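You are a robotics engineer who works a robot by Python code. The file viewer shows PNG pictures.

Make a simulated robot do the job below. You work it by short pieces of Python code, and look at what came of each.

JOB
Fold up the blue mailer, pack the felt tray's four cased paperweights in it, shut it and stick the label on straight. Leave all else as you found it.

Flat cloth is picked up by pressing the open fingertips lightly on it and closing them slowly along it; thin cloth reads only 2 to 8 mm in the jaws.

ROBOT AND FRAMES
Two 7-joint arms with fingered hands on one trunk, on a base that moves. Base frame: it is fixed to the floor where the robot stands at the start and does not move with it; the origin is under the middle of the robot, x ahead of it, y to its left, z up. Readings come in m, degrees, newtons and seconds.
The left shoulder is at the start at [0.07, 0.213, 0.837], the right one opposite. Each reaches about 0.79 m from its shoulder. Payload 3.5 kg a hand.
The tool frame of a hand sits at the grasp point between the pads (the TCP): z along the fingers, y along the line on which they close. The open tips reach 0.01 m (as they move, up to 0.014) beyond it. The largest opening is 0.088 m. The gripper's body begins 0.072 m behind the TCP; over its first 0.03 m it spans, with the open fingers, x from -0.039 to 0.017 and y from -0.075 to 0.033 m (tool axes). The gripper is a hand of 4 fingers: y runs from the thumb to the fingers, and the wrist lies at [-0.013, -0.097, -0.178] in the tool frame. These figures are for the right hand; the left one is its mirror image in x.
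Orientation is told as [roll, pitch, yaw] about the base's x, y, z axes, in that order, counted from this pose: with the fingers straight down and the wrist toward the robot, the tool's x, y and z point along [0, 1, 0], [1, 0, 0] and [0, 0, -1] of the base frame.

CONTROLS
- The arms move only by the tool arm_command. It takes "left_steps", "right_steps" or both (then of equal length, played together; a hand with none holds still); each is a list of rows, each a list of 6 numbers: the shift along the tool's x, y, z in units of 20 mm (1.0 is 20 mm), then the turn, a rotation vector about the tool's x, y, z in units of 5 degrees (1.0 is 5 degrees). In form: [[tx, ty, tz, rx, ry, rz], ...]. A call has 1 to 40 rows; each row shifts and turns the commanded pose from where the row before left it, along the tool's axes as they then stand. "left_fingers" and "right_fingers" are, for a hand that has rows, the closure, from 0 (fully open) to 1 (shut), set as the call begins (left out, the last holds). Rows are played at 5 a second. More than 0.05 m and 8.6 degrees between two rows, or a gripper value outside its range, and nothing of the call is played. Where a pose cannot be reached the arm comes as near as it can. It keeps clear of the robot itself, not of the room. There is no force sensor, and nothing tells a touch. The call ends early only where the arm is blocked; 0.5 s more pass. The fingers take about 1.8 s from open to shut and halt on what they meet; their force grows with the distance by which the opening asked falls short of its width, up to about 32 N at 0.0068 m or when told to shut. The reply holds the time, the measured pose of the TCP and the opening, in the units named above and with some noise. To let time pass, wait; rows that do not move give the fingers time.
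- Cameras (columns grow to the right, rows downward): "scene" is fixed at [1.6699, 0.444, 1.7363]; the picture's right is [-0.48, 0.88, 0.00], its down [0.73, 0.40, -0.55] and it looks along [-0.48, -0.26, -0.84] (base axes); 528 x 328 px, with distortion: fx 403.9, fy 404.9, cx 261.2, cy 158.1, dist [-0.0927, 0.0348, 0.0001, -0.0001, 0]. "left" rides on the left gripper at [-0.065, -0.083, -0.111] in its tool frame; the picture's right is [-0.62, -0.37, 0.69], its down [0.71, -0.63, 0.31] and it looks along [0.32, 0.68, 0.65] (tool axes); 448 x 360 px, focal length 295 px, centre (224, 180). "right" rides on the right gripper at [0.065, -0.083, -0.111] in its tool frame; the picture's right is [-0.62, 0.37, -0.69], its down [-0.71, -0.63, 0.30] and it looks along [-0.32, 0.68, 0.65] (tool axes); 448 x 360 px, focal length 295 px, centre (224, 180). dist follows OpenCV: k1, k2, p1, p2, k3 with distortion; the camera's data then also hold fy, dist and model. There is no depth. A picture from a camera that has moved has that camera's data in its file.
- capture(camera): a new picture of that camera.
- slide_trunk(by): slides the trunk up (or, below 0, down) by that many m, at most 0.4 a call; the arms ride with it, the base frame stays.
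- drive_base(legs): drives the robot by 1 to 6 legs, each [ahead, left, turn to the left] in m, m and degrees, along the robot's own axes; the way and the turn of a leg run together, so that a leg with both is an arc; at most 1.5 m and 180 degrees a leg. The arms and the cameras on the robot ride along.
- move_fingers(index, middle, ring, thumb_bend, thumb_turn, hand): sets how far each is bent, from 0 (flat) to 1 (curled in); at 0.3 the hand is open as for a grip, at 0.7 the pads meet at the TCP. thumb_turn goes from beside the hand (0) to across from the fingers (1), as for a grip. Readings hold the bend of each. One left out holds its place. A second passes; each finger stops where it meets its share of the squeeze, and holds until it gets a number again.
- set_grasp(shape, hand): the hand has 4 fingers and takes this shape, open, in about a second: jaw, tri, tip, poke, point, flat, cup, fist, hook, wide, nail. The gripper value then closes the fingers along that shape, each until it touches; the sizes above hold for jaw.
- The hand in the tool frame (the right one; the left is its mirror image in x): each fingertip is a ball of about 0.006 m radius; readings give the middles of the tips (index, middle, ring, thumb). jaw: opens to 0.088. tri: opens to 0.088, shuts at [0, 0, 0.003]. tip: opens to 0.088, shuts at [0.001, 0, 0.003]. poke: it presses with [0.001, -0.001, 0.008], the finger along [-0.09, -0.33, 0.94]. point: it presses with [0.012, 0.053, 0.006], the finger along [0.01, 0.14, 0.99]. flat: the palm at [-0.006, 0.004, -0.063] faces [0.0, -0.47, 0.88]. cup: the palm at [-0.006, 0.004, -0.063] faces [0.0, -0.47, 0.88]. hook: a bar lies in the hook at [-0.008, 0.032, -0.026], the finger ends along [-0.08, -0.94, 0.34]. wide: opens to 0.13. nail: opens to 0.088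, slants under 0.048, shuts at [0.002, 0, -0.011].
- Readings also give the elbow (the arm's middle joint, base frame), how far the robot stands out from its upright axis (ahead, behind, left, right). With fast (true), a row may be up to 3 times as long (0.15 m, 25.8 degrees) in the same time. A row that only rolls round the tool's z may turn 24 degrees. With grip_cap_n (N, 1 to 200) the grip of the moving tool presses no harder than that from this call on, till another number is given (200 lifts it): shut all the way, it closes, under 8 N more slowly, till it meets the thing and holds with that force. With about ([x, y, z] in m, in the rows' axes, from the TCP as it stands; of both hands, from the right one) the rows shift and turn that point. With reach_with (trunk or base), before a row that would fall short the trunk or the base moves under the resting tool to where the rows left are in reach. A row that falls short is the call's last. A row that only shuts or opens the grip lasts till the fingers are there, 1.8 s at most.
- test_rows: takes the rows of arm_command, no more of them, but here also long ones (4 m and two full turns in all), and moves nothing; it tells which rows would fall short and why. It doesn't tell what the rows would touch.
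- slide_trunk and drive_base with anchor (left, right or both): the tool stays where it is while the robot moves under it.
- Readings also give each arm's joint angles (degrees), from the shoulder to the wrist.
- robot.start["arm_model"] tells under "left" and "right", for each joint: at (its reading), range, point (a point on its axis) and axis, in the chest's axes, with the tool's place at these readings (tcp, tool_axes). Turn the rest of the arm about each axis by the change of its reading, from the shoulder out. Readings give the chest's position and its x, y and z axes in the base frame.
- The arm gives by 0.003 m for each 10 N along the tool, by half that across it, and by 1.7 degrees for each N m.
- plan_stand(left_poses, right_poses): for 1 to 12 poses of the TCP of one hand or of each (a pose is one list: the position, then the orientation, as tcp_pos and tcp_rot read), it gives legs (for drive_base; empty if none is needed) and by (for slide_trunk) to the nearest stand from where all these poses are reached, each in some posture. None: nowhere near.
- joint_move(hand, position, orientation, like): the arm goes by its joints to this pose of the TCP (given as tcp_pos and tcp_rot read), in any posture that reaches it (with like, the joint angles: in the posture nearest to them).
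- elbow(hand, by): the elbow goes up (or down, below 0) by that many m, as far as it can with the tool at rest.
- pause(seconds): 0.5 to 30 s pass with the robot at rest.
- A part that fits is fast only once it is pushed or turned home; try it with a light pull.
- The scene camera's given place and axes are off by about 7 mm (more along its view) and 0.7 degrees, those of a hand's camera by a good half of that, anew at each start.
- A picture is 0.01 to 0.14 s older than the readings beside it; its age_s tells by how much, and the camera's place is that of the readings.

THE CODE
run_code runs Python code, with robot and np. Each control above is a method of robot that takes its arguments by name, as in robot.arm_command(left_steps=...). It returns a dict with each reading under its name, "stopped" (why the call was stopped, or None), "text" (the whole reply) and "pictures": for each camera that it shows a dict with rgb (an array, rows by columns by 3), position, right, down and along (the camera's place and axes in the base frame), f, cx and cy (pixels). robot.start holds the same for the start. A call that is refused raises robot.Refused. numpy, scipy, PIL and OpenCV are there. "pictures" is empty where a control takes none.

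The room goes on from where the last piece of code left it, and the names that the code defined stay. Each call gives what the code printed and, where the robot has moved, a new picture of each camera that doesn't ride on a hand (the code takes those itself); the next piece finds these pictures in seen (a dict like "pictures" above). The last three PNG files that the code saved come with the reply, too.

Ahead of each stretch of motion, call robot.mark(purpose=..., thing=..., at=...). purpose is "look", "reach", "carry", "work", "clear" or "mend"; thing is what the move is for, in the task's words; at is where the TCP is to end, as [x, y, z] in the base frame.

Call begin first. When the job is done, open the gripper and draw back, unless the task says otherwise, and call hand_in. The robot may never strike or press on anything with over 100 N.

Request:
begin()

```text
The code runs in /workdir/runs/start0.
time_s: 0.0
left_tcp_pos: [0.4394, 0.3514, 0.9571]
left_tcp_rot: [0.0, 0.1, 0.0]
left_finger_gap: 0.0875
left_shape: jaw
left_bend: [0.3, 0.3, 0.3, 0.3, 0.97]
left_fingertips: [[-0.0054, 0.0494, 0.0018], [0.0087, 0.0495, 0.0025], [0.0238, 0.0496, 0.0003], [0.0002, -0.0498, 0.0018]]
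left_joint angles: [169.8, -8.7, -56.0, 91.9, -62.5, -41.2, 9.5]
left_elbow: [0.1367, 0.1928, 1.1262]
right_tcp_pos: [0.4618, -0.0731, 0.9787]
right_tcp_rot: [-0.1, 0.1, 0.0]
right_finger_gap: 0.0875
right_shape: jaw
right_bend: [0.3, 0.3, 0.3, 0.3, 0.97]
right_fingertips: [[0.0052, 0.0493, 0.0021], [-0.0085, 0.0499, 0.0035], [-0.0227, 0.0504, -0.0004], [-0.0001, -0.0506, 0.0013]]
right_joint angles: [169.8, 7.5, 49.3, 84.6, 60.6, -45.1, -16.5]
right_elbow: [0.1417, -0.2268, 1.1243]
trunk travel left (down, up): [-0.4, 0.44]
robot x, y, heading: [0.0002, 0.0008, -0.2]
stands out: [0.526, 0.265, 0.414, 0.301]
chest position: [0.0012, 0.0007, 0.8371]
chest axes: [[1.0, 0.0, -0.0021], [0.0, 1.0, -0.0006], [0.0021, 0.0006, 1.0]]
at 0 s; pictures: scene
```

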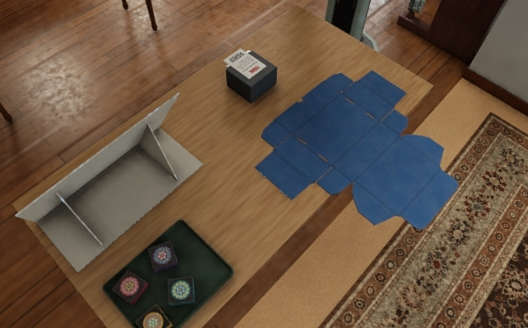

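```python
import cv2, json
from PIL import Image
print({k:(v if k not in('pictures','text') else None) for k,v in robot.start.items()})
def save(p,name,s=2):
    im=Image.fromarray(p['rgb']); im=im.resize((im.width*s,im.height*s),Image.LANCZOS); im.save(name)
P={}
for c in ['scene','left','right']:
    r=robot.capture(camera=c)
    p=r['pictures'][c]; P[c]=p
    print(c,{k:v for k,v in p.items() if k!='rgb'})
    save(p,c+'.png',3 if c=='scene' else 2)
```

```text
{'stopped': None, 'text': None, 'time_s': 0.0, 'left_tcp_pos': [0.4394, 0.3514, 0.9571], 'left_tcp_rot': [0.0, 0.1, 0.0], 'left_finger_gap': 0.0875, 'left_shape': 'jaw', 'left_bend': [0.3, 0.3, 0.3, 0.3, 0.97], 'left_fingertips': [[-0.0054, 0.0494, 0.0018], [0.0087, 0.0495, 0.0025], [0.0238, 0.0496, 0.0003], [0.0002, -0.0498, 0.0018]], 'left_joint angles': [169.8, -8.7, -56.0, 91.9, -62.5, -41.2, 9.5], 'left_elbow': [0.1367, 0.1928, 1.1262], 'right_tcp_pos': [0.4618, -0.0731, 0.9787], 'right_tcp_rot': [-0.1, 0.1, 0.0], 'right_finger_gap': 0.0875, 'right_shape': 'jaw', 'right_bend': [0.3, 0.3, 0.3, 0.3, 0.97], 'right_fingertips': [[0.0052, 0.0493, 0.0021], [-0.0085, 0.0499, 0.0035], [-0.0227, 0.0504, -0.0004], [-0.0001, -0.0506, 0.0013]], 'right_joint angles': [169.8, 7.5, 49.3, 84.6, 60.6, -45.1, -16.5], 'right_elbow': [0.1417, -0.2268, 1.1243], 'trunk travel left (down, up)': [-0.4, 0.44], 'robot x, y, heading': [0.0002, 0.0008, -0.2], 'stands out': [0.526, 0.265, 0.414, 0.301], 'chest position': [0.0012, 0.0007, 0.8371], 'chest axes': [[1.0, 0.0, -0.0021], [0.0, 1.0, -0.0006], [0.0021, 0.0006, 1.0]], 'pictures': None, 'arm_model': {'left': {'at': [169.76, -8.7, -56.02, 91.88, -62.48, -41.24, 9.53], 'range': [[-66.0, 170.0], [-23.0, 147.0], [-147.0, 147.0], [2.0, 144.0], [-84.0, 84.0], [-115.0, 115.0], [-172.0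, 172.0]], 'point': [[0.0682, 0.1449, 0.0004], [0.0682, 0.2124, 0.0004], [0.0836, 0.1989, 0.0866], [0.1361, 0.1913, 0.2883], [0.2671, 0.3703, 0.3151], [0.3374, 0.3624, 0.3002], [0.3707, 0.3625, 0.2564]], 'axis': [[0.0, -1.0, -0.0006], [-0.9844, -0.0001, 0.1758], [-0.1738, 0.1519, -0.973], [-0.8015, 0.5523, 0.2294], [0.1924, -0.125, 0.9733], [-0.1318, -0.9862, -0.1006], [-0.6043, -0.0005, 0.7967]], 'slides': [False, False, False, False, False, False, False], 'tcp': [0.4349, 0.3499, 0.1227], 'tool_axes': [[0.0, 1.0, 0.0006], [1.0, 0.0, 0.0032], [0.0032, 0.0006, -1.0]]}, 'right': {'at': [169.77, 7.54, 49.34, 84.64, 60.61, -45.06, -16.53], 'range': [[-66.0, 170.0], [-23.0, 147.0], [-147.0, 147.0], [2.0, 144.0], [-84.0, 84.0], [-115.0, 115.0], [-172.0, 172.0]], 'point': [[0.0682, -0.1459, 0.0002], [0.0682, -0.2134, 0.0002], [0.0837, -0.2251, 0.0866], [0.1387, -0.2306, 0.2877], [0.2909, -0.0732, 0.3325], [0.3609, -0.0878, 0.3215], [0.3941, -0.0877, 0.2776]], 'axis': [[0.0, -1.0, -0.0006], [0.9845, 0.0001, -0.1756], [0.1741, -0.1318, 0.9759], [-0.7317, 0.6459, 0.2178], [-0.1117, 0.2015, -0.9731], [-0.2267, -0.9586, -0.1725], [0.6043, 0.0004, -0.7967]], 'slides': [False, False, False, False, False, False, False], 'tcp': [0.4583, -0.0751, 0.144], 'tool_axes': [[0.0, 1.0, 0.0006], [1.0, 0.0, 0.0032], [0.0032, 0.0006, -1.0]]}}}
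scene {'position': array([1.6699, 0.444 , 1.7363]), 'right': array([-0.4797,  0.8775,  0.    ]), 'down': array([ 0.7342,  0.4014, -0.5476]), 'along': array([-0.4805, -0.2627, -0.8368]), 'f': 403.9, 'cx': 261.2, 'cy': 158.1, 'fy': 404.9, 'dist': array([-0.0927,  0.0348,  0.0001, -0.0001,  0.    ]), 'model': 'radial', 'age_s': 0.041}
left {'position': array([0.3564, 0.2856, 1.0685]), 'right': array([-0.3689, -0.6204, -0.6921]), 'down': array([-0.6295,  0.7146, -0.3052]), 'along': array([ 0.684 ,  0.3232, -0.6541]), 'f': 294.9, 'cx': 224.0, 'cy': 180.0, 'age_s': 0.026}
right {'position': array([ 0.3793, -0.0085,  1.0899]), 'right': array([ 0.3679, -0.6208,  0.6923]), 'down': array([-0.6317, -0.7132, -0.3038]), 'along': array([ 0.6823, -0.3255, -0.6546]), 'f': 294.9, 'cx': 224.0, 'cy': 180.0, 'age_s': 0.037}
at 0 s; pictures: scene.png, left.png, right.png
```

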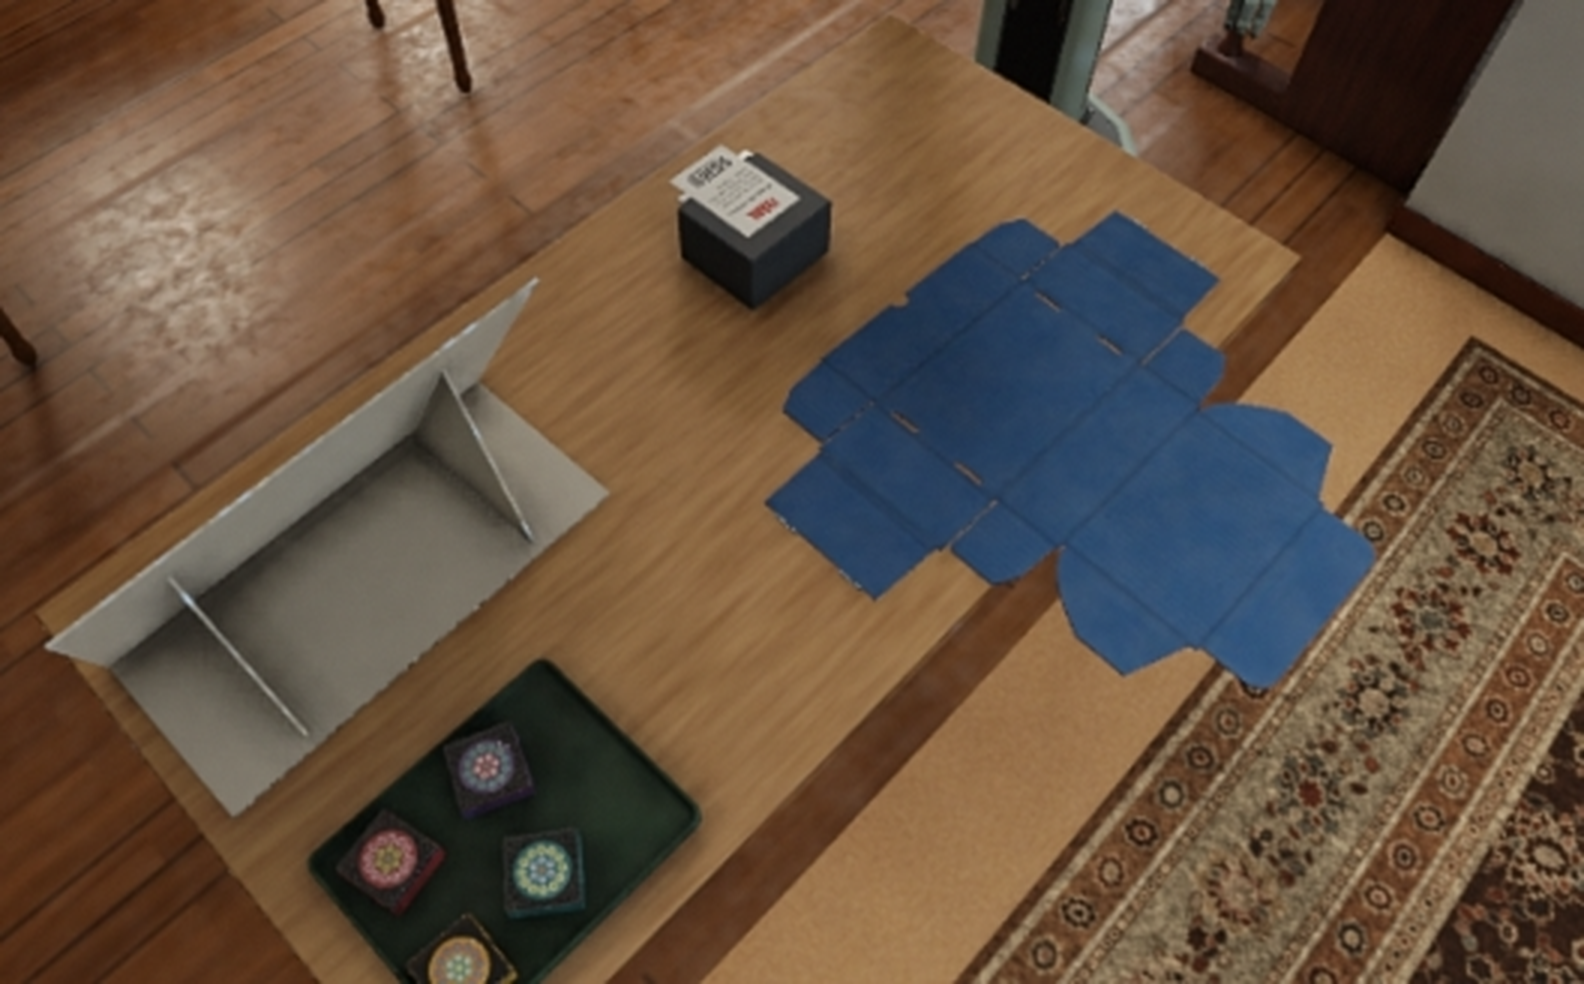

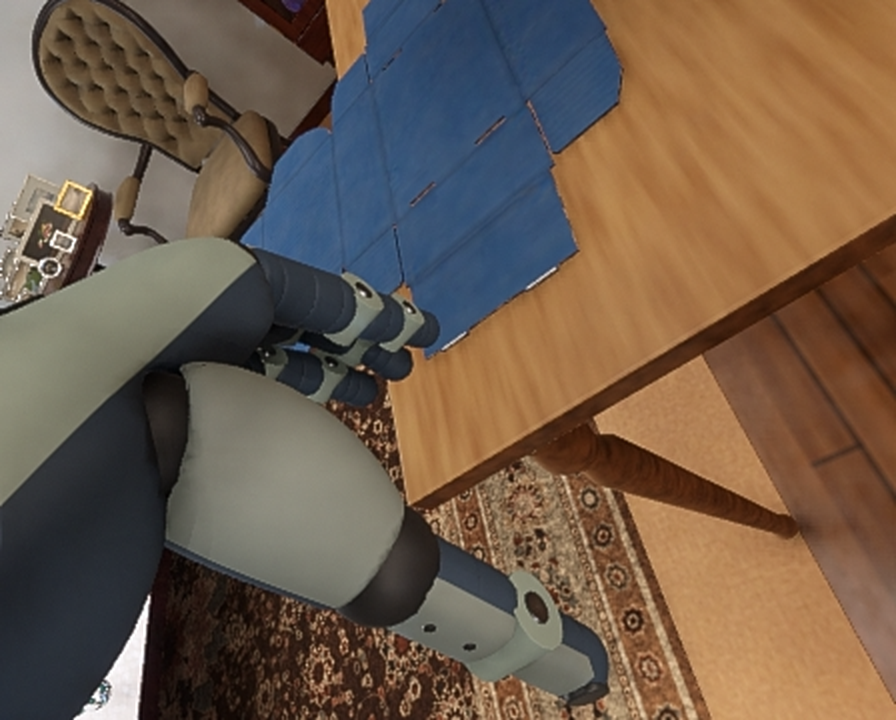

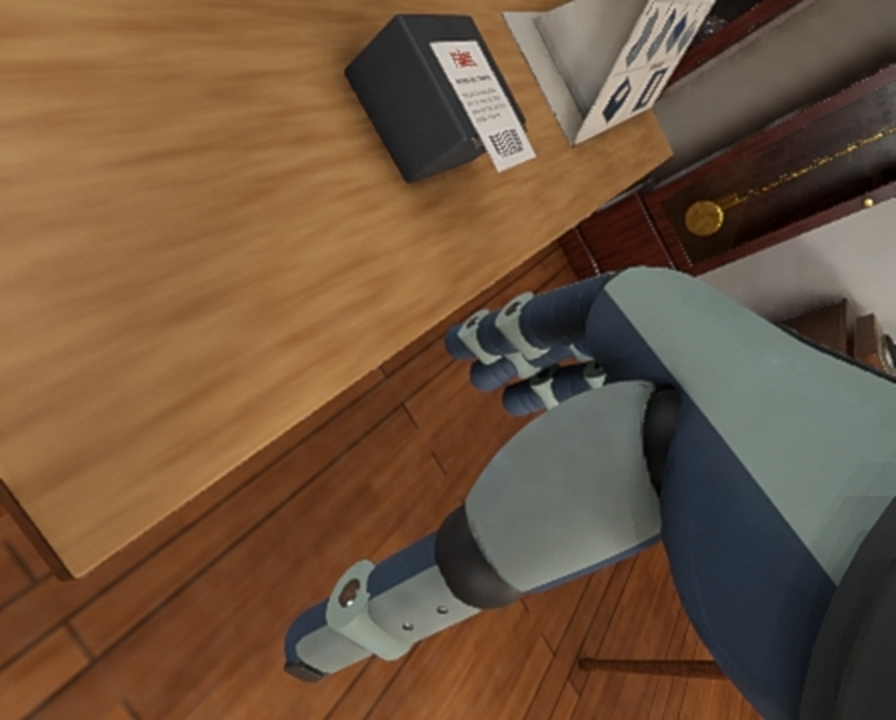

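```python
def Kd(p):
    K=np.array([[p['f'],0,p['cx']],[0,p.get('fy',p['f']),p['cy']],[0,0,1.]])
    d=np.array(p.get('dist',np.zeros(5)),float)
    return K,d
def Rc(p):
    R=np.array([p['right'],p['down'],p['along']],float)
    u,s,vt=np.linalg.svd(R); return u@vt
def ray(p,u,v):
    K,d=Kd(p)
    x=cv2.undistortPoints(np.array([[[u,v]]],float),K,d)[0,0]
    r=Rc(p).T@np.array([x[0],x[1],1.]); return np.array(p['position'],float),r/np.linalg.norm(r)
def onz(p,u,v,z):
    o,r=ray(p,u,v); return o+r*(z-o[2])/r[2]
def proj(p,X):
    K,d=Kd(p); X=np.atleast_2d(np.array(X,float))
    Xc=(X-np.array(p['position']))@Rc(p).T
    x=Xc[:,0]/Xc[:,2]; y=Xc[:,1]/Xc[:,2]
    r2=x*x+y*y; f=1+d[0]*r2+d[1]*r2*r2+d[4]*r2**3
    xd=x*f+2*d[2]*x*y+d[3]*(r2+2*x*x); yd=y*f+d[2]*(r2+2*y*y)+2*d[3]*x*y
    out=np.stack([K[0,0]*xd+K[0,2],K[1,1]*yd+K[1,2]],1)
    out[Xc[:,2]<=0.005]=-1e4
    return out
def tri(obs):
    A=np.zeros((3,3));b=np.zeros(3);rs=[]
    for p,u,v in obs:
        o,r=ray(p,u,v);M=np.eye(3)-np.outer(r,r);A+=M;b+=M@o;rs.append((o,M))
    X=np.linalg.solve(A,b)
    return X,[round(float(np.linalg.norm(M@(X-o))),4) for o,M in rs]
def s3(u,v,s=3): return ((u+.5)/s-.5,(v+.5)/s-.5)
def s2(u,v): return s3(u,v,2)
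S=P['scene'];L=P['left'];R_=P['right']
print('corner near-left',tri([(S,*s3(1300,258)),(L,*s2(411,505))]))
print('corner near-right',tri([(S,*s3(888,14)),(R_,*s2(77,577))]))
print('corner far-right',tri([(S,*s3(37,612)),(R_,*s2(672,152))]))
print('wall corner',tri([(S,*s3(1116,211)),(L,*s2(578,249))]))
print('wall corner2',tri([(S,*s3(1219,277)),(L,*s2(427,358))]))
print('label c',tri([(S,*s3(722,145)),(R_,*s2(499,171))]),tri([(S,*s3(670,181)),(R_,*s2(535,156))]),tri([(S,*s3(799,199)),(R_,*s2(431,42))]),tri([(S,*s3(747,237)),(R_,*s2(476,41))]))
print('disp bottom',tri([(S,*s3(829,250)),(R_,*s2(346,72))]))
```

```text
corner near-left (array([0.59282506, 0.50781449, 0.77570828]), [0.0065, 0.0065])
corner near-right (array([ 0.43858048, -0.06846289,  0.77849011]), [0.0093, 0.0093])
corner far-right (array([ 1.57568967, -0.37110528,  0.77155612]), [0.0121, 0.0121])
wall corner (array([0.63523259, 0.30249447, 0.77991021]), [0.0031, 0.0031])
wall corner2 (array([0.67495944, 0.43601288, 0.78279954]), [0.0052, 0.0052])
label c (array([ 0.82573583, -0.08725481,  0.85095576]), [0.0068, 0.0068]) (array([ 0.89899874, -0.1068832 ,  0.85015785]), [0.0073, 0.0073]) (array([0.85661665, 0.02257377, 0.85118994]), [0.006, 0.006]) (array([0.92931678, 0.00249486, 0.85073014]), [0.0062, 0.0062])
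disp bottom (array([0.84242707, 0.05186557, 0.7789601 ]), [0.0052, 0.0052])
at 0 s; pictures: none, as the robot has not moved
```

```python
def avg_cap(c,n=6):
    ims=[]
    for i in range(n):
        p=robot.capture(camera=c)['pictures'][c]; ims.append(p['rgb'].astype(float))
    p=dict(p); p['rgb']=np.clip(np.mean(ims,0)+.5,0,255).astype(np.uint8); return p
def top(p,z,x0,x1,y0,y1,ppm=1000,name=None,grid=0.1,gain=1.0):
    # picture: x to the right, y up
    xs=np.arange(x0,x1,1/ppm); ys=np.arange(y1,y0,-1/ppm)
    XX,YY=np.meshgrid(xs,ys)
    uv=proj(p,np.stack([XX.ravel(),YY.ravel(),np.full(XX.size,z)],1)).astype(np.float32)
    im=cv2.remap(p['rgb'],uv[:,0].reshape(XX.shape),uv[:,1].reshape(XX.shape),cv2.INTER_CUBIC)
    im=np.clip(im*gain,0,255).astype(np.uint8)
    if grid:
        ov=im.copy()
        for x in np.arange(np.ceil(x0/grid)*grid,x1,grid):
            c=int(round((x-x0)*ppm)); cv2.line(ov,(c,0),(c,im.shape[0]),(255,255,0),1); cv2.putText(im,'%.2f'%x,(c+2,12),0,0.4,(255,255,255),1);cv2.putText(ov,'%.2f'%x,(c+2,12),0,0.4,(255,255,255),1)
        for y in np.arange(np.ceil(y0/grid)*grid,y1,grid):
            c=int(round((y1-y)*ppm)); cv2.line(ov,(0,c),(im.shape[1],c),(255,255,0),1); cv2.putText(im,'%.2f'%y,(2,c-2),0,0.4,(255,255,255),1);cv2.putText(ov,'%.2f'%y,(2,c-2),0,0.4,(255,255,255),1)
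        im=cv2.addWeighted(im,0.7,ov,0.3,0)
    if name: Image.fromarray(im).save(name)
    return im
S=avg_cap('scene',10);L=avg_cap('left');R_=avg_cap('right')
print(robot.capture(camera='scene')['time_s'])
top(S,0.777,0.3,1.9,-0.5,0.8,1000,'top.png',gain=1.3)
top(L,0.777,0.5,1.3,0.0,0.8,1300,'topL.png')
im=Image.fromarray(R_['rgb'][0:90,240:380]).resize((1400,900),Image.LANCZOS); im.save('card.png')
```

```text
Traceback (most recent call last):
  File "code3", line 24, in <module>
    print(robot.capture(camera='scene')['time_s'])
          ~~~~~~~~~~~~~~~~~~~~~~~~~~~~~^^^^^^^^^^
KeyError: 'time_s'
at 0 s; pictures: none, as the robot has not moved
```

```python
top(S,0.777,0.3,1.9,-0.5,0.8,1000,'top.png',gain=1.3)
top(L,0.777,0.5,1.3,0.0,0.8,1300,'topL.png')
im=Image.fromarray(R_['rgb'][0:90,240:380]).resize((1400,900),Image.LANCZOS); im.save('card.png')
```

```text
at 0 s; pictures: top.png, topL.png, card.png
```

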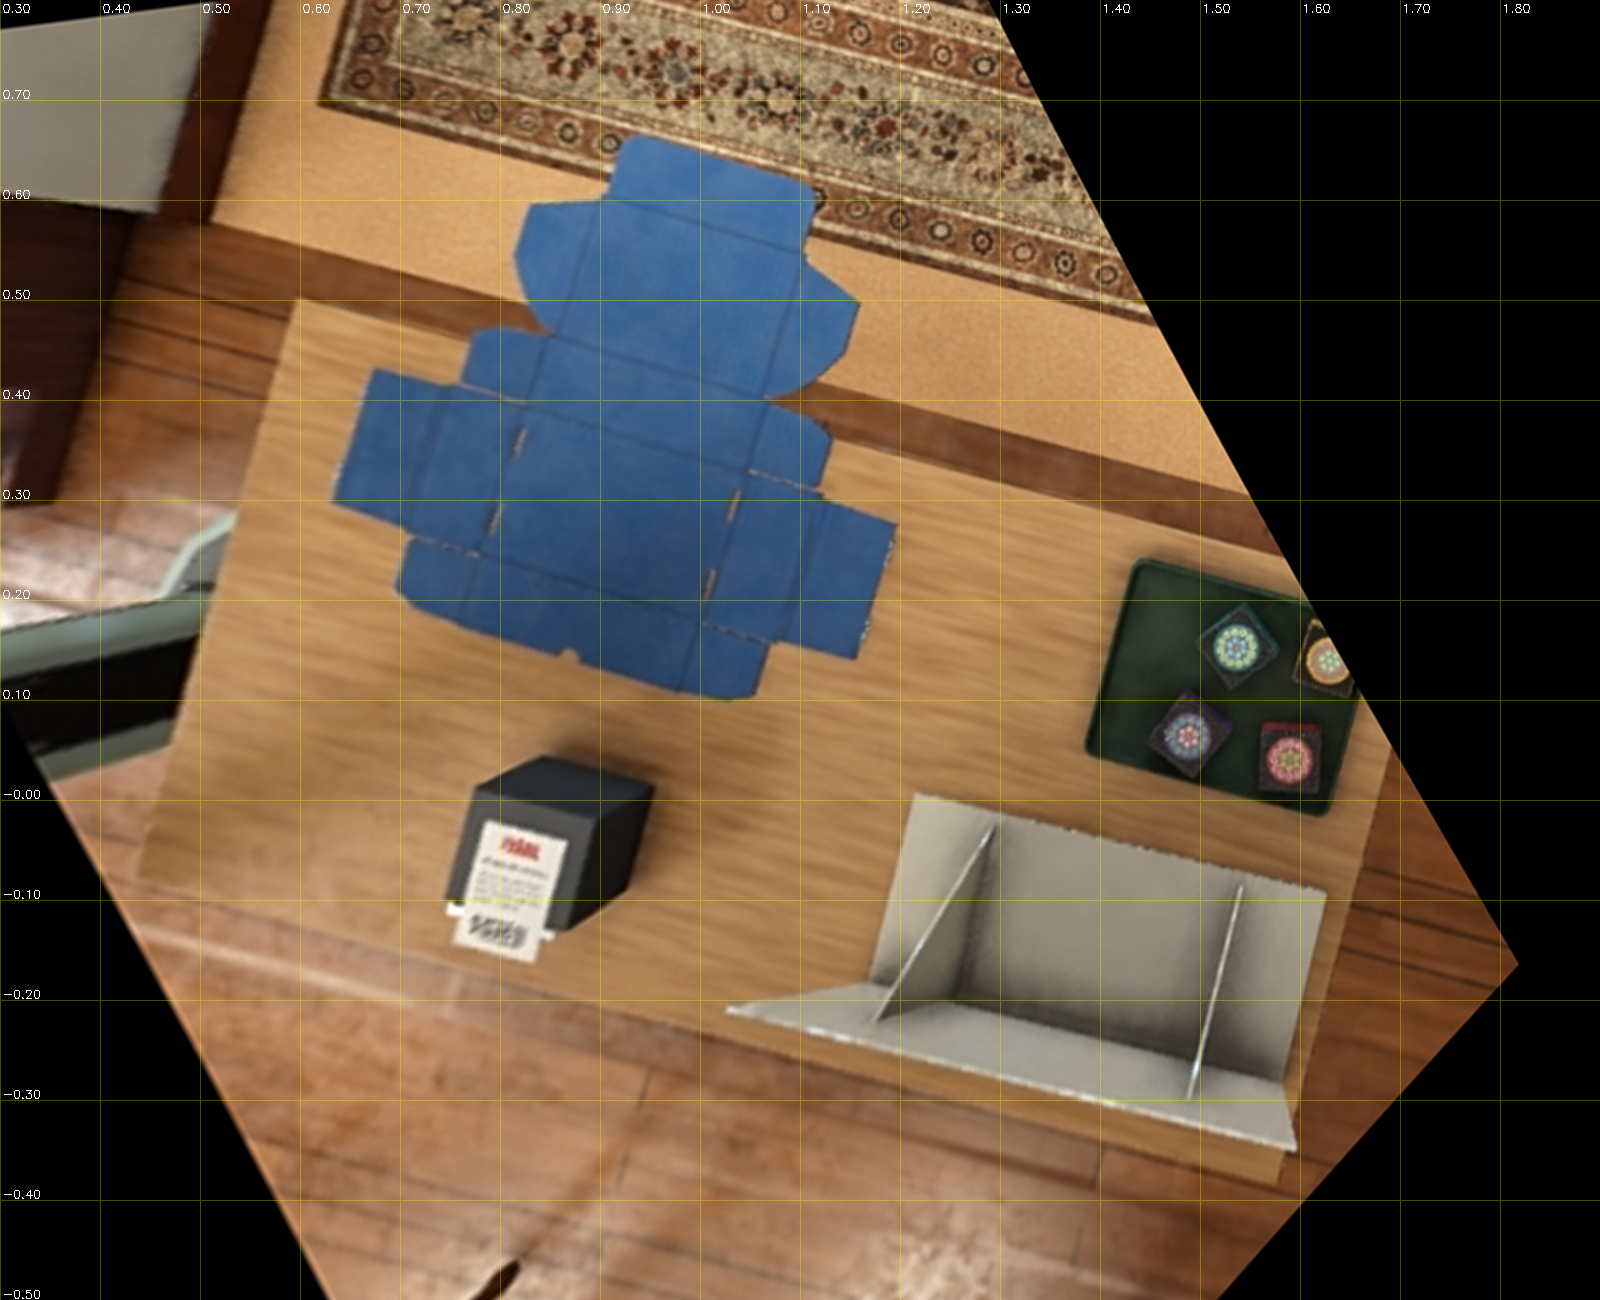

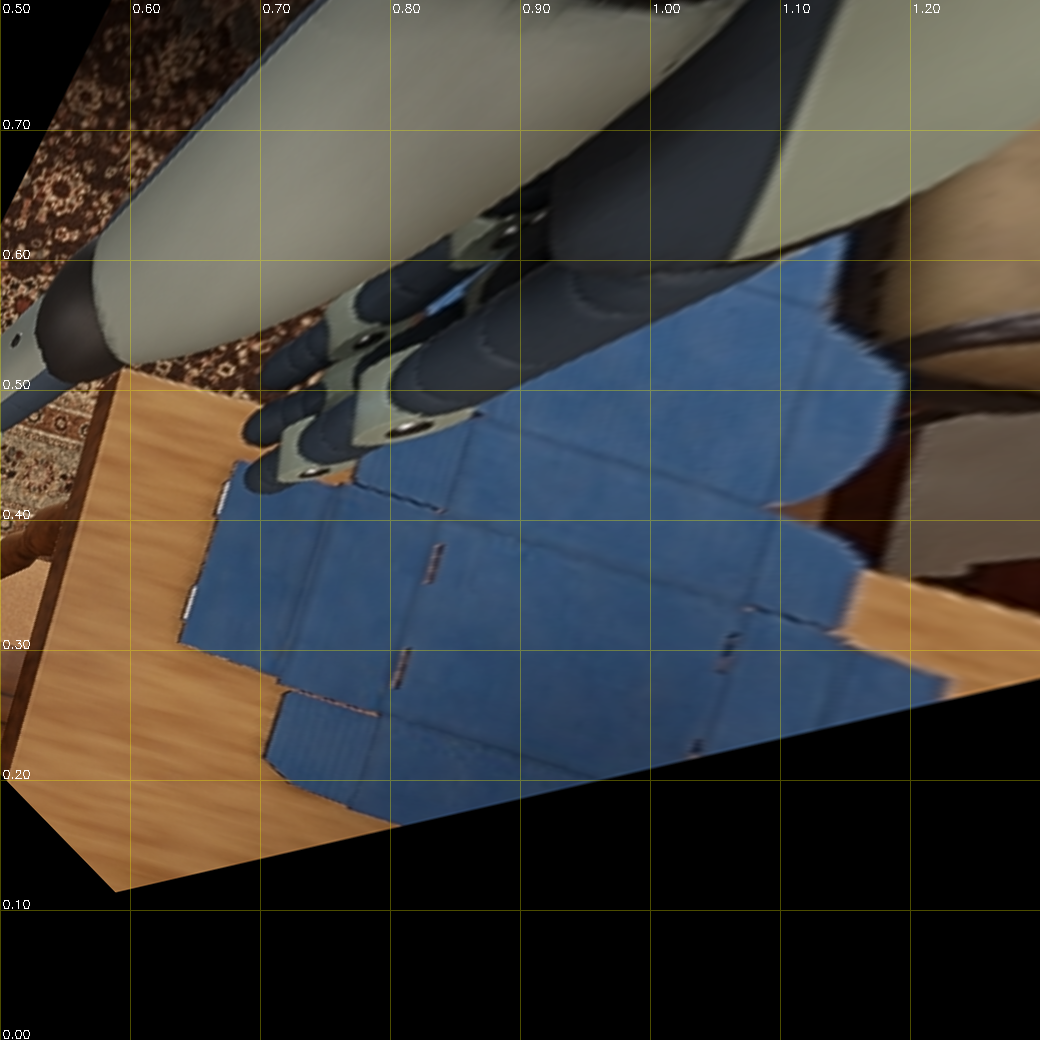

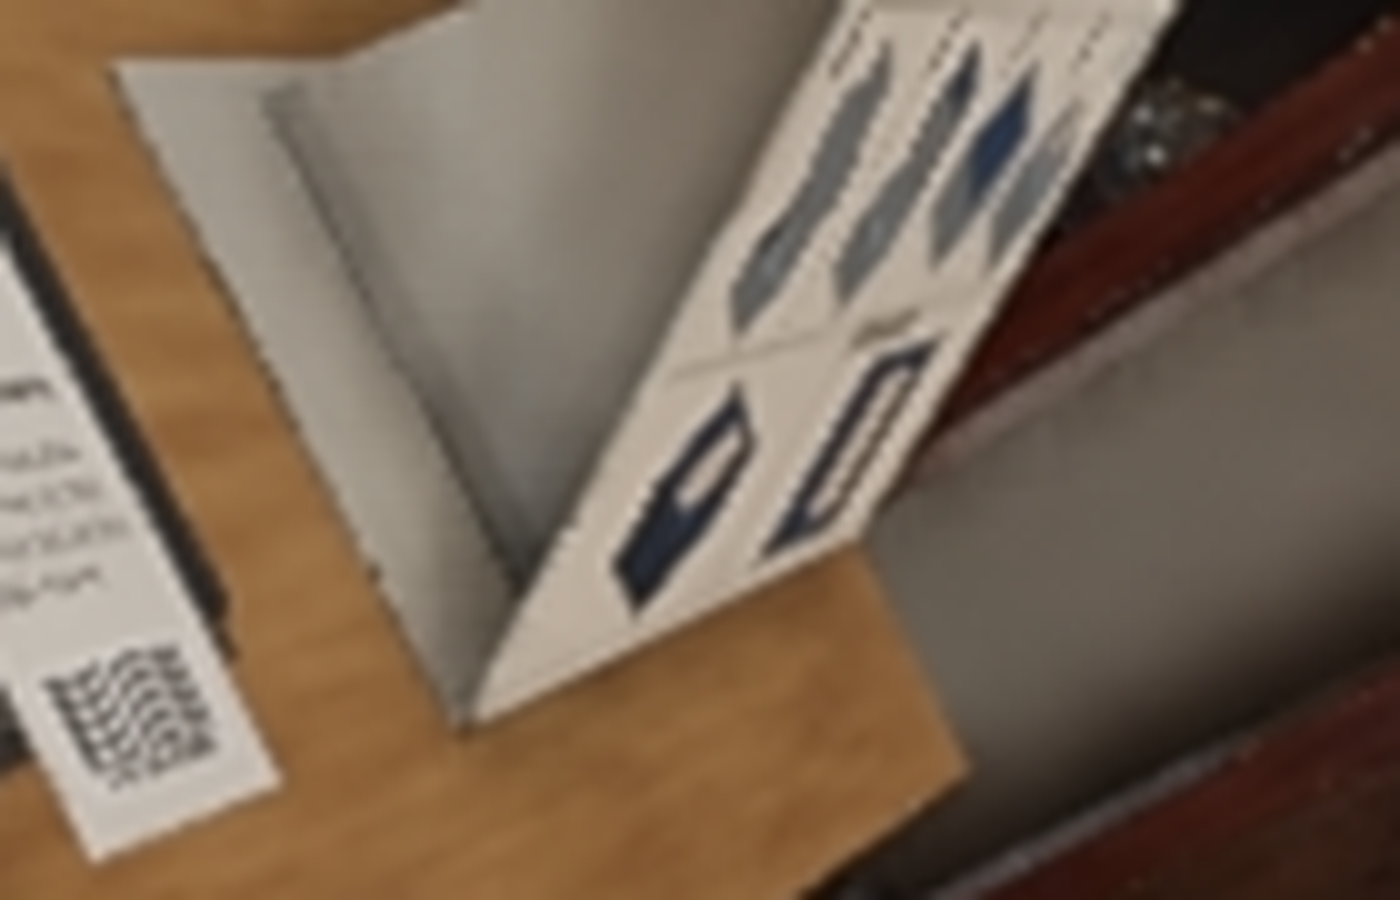

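```python
for n,uv in [('leg1',(465,92)),('leg2',(377,25)),('leg3',(28,366)),('robot base',(1130,150))]:
    print(n,onz(S,*s3(*uv),0).round(3))
print('leg in right cam',onz(R_,*s2(582,664),0).round(3))
print('clock',onz(R_,*s2(560,240),0).round(3),onz(R_,*s2(580,280),0).round(3))
print('table leg',onz(L,*s2(792,530),0).round(3))
a=top(S,0.0,-1.2,2.2,-1.9,1.3,350,None,grid=0.5,gain=1.3)
b=top(R_,0.0,-1.2,2.2,-1.9,1.3,350,None,grid=0.5,gain=1.3)
Image.fromarray(a).save('fl1.png');Image.fromarray(b).save('fl2.png')
def planeview(p,O,ex,ey,w,h,ppm,name=None,gain=1.0):
    xs=np.arange(0,w,1/ppm); ys=np.arange(h,0,-1/ppm)
    XX,YY=np.meshgrid(xs,ys)
    X=np.array(O)+XX.reshape(-1,1)*np.array(ex)+YY.reshape(-1,1)*np.array(ey)
    uv=proj(p,X).astype(np.float32)
    im=cv2.remap(p['rgb'],uv[:,0].reshape(XX.shape),uv[:,1].reshape(XX.shape),cv2.INTER_CUBIC)
    im=np.clip(im*gain,0,255).astype(np.uint8)
    if name: Image.fromarray(im).save(name)
    return im
a0=onz(R_,240+47.0-.5,73-.5,0.777); a1=onz(R_,240+86.5-.5,54.5-.5,0.777)
print(a0,a1)
ex=(a1-a0)/np.linalg.norm(a1-a0)
planeview(R_,a0-0.02*ex,ex,[0,0,1],0.5,0.3,2000,'card.png',1.2)
```

```text
leg1 [ 0.128 -1.2    0.   ]
leg2 [ 0.031 -1.533  0.   ]
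leg3 [ 1.142 -1.471  0.   ]
robot base [-0.396  0.146  0.   ]
leg in right cam [ 1.113 -1.396  0.   ]
clock [ 2.459 -0.71   0.   ] [ 2.4   -0.879  0.   ]
table leg [0.625 0.442 0.   ]
[ 1.1598241  -0.16381859  0.777     ] [ 1.56312124 -0.26679236  0.777     ]
at 0 s; pictures: fl1.png, fl2.png, card.png
```

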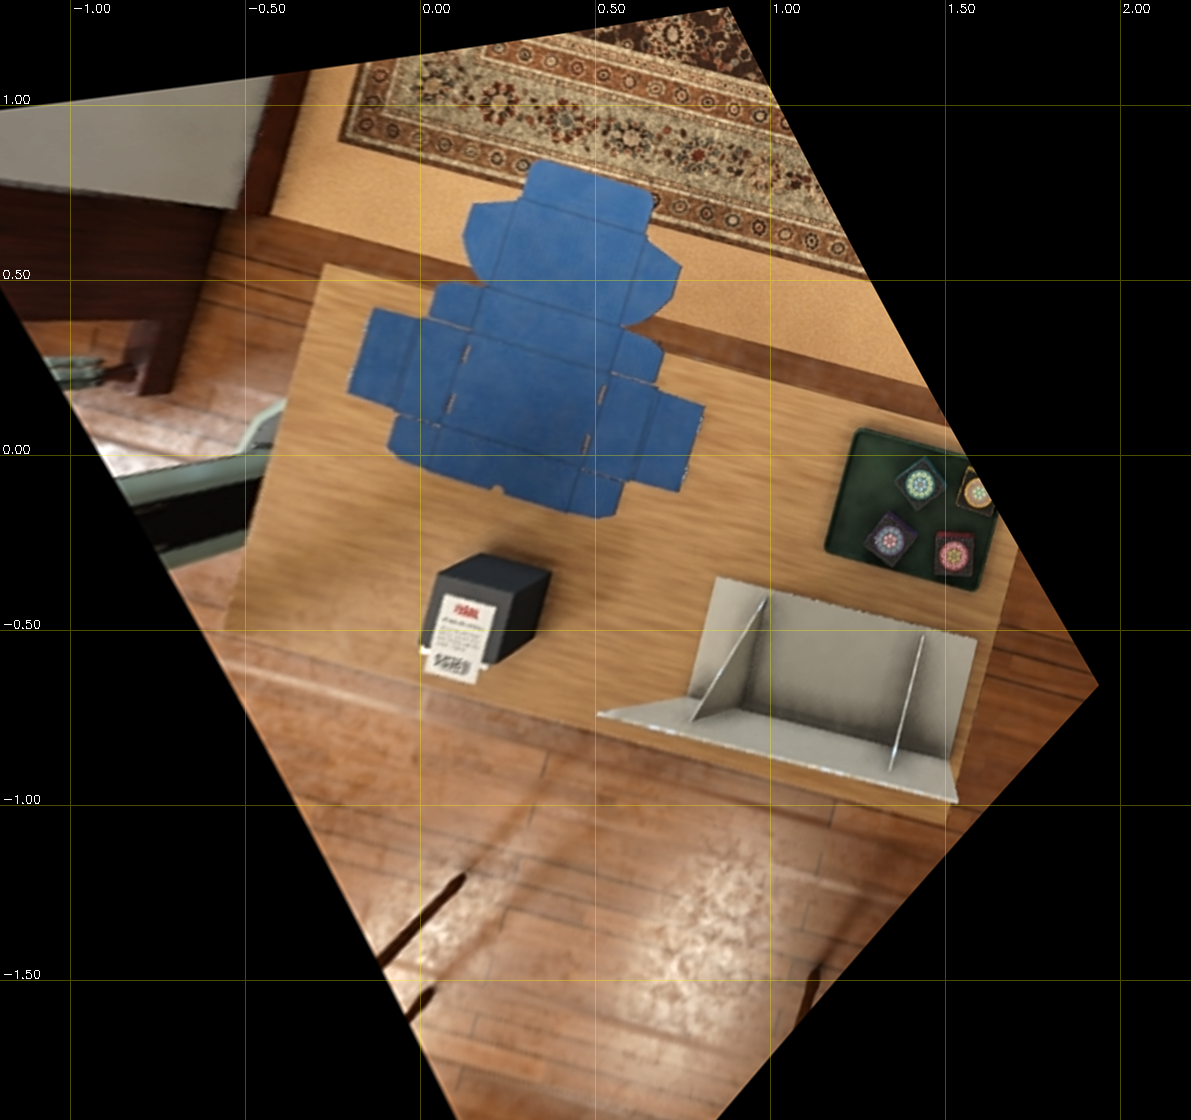

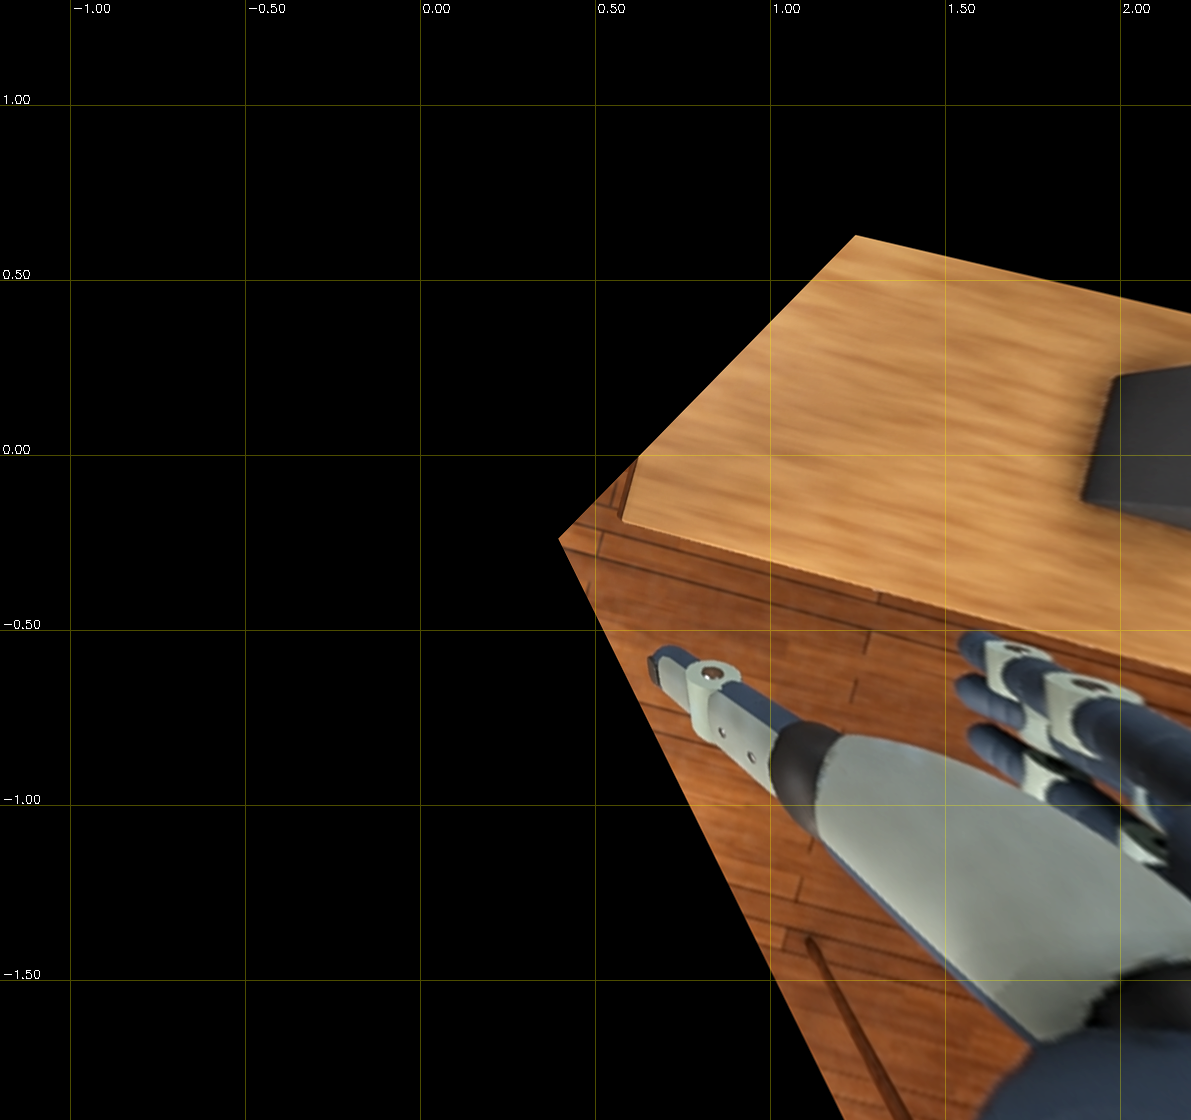

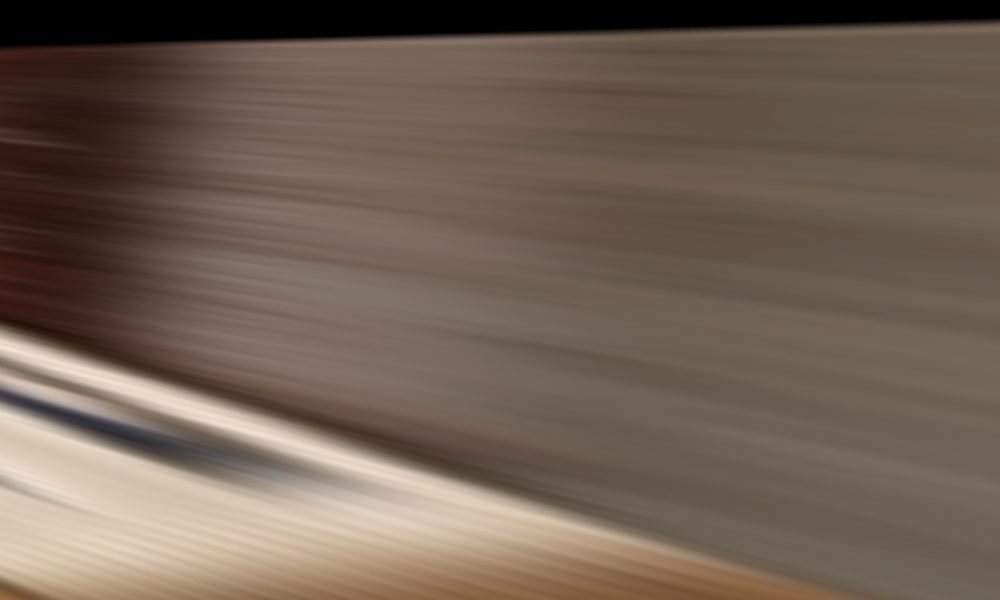

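```python
ey=np.array([0.04,0.155,0.27]); ey/=np.linalg.norm(ey)
planeview(R_,a0-0.02*ex-0.02*ey,ex,ey,0.5,0.36,2400,'card.png',1.2)
Image.fromarray(L['rgb'][0:190,100:330]).resize((1380,1140),Image.BICUBIC).save('l.png')
Image.fromarray(np.clip(S['rgb'][60:240,245:470]*1.5,0,255).astype(np.uint8)).resize((1575,1260),Image.BICUBIC).save('s.png')
```

```text
at 0 s; pictures: card.png, l.png, s.png
```

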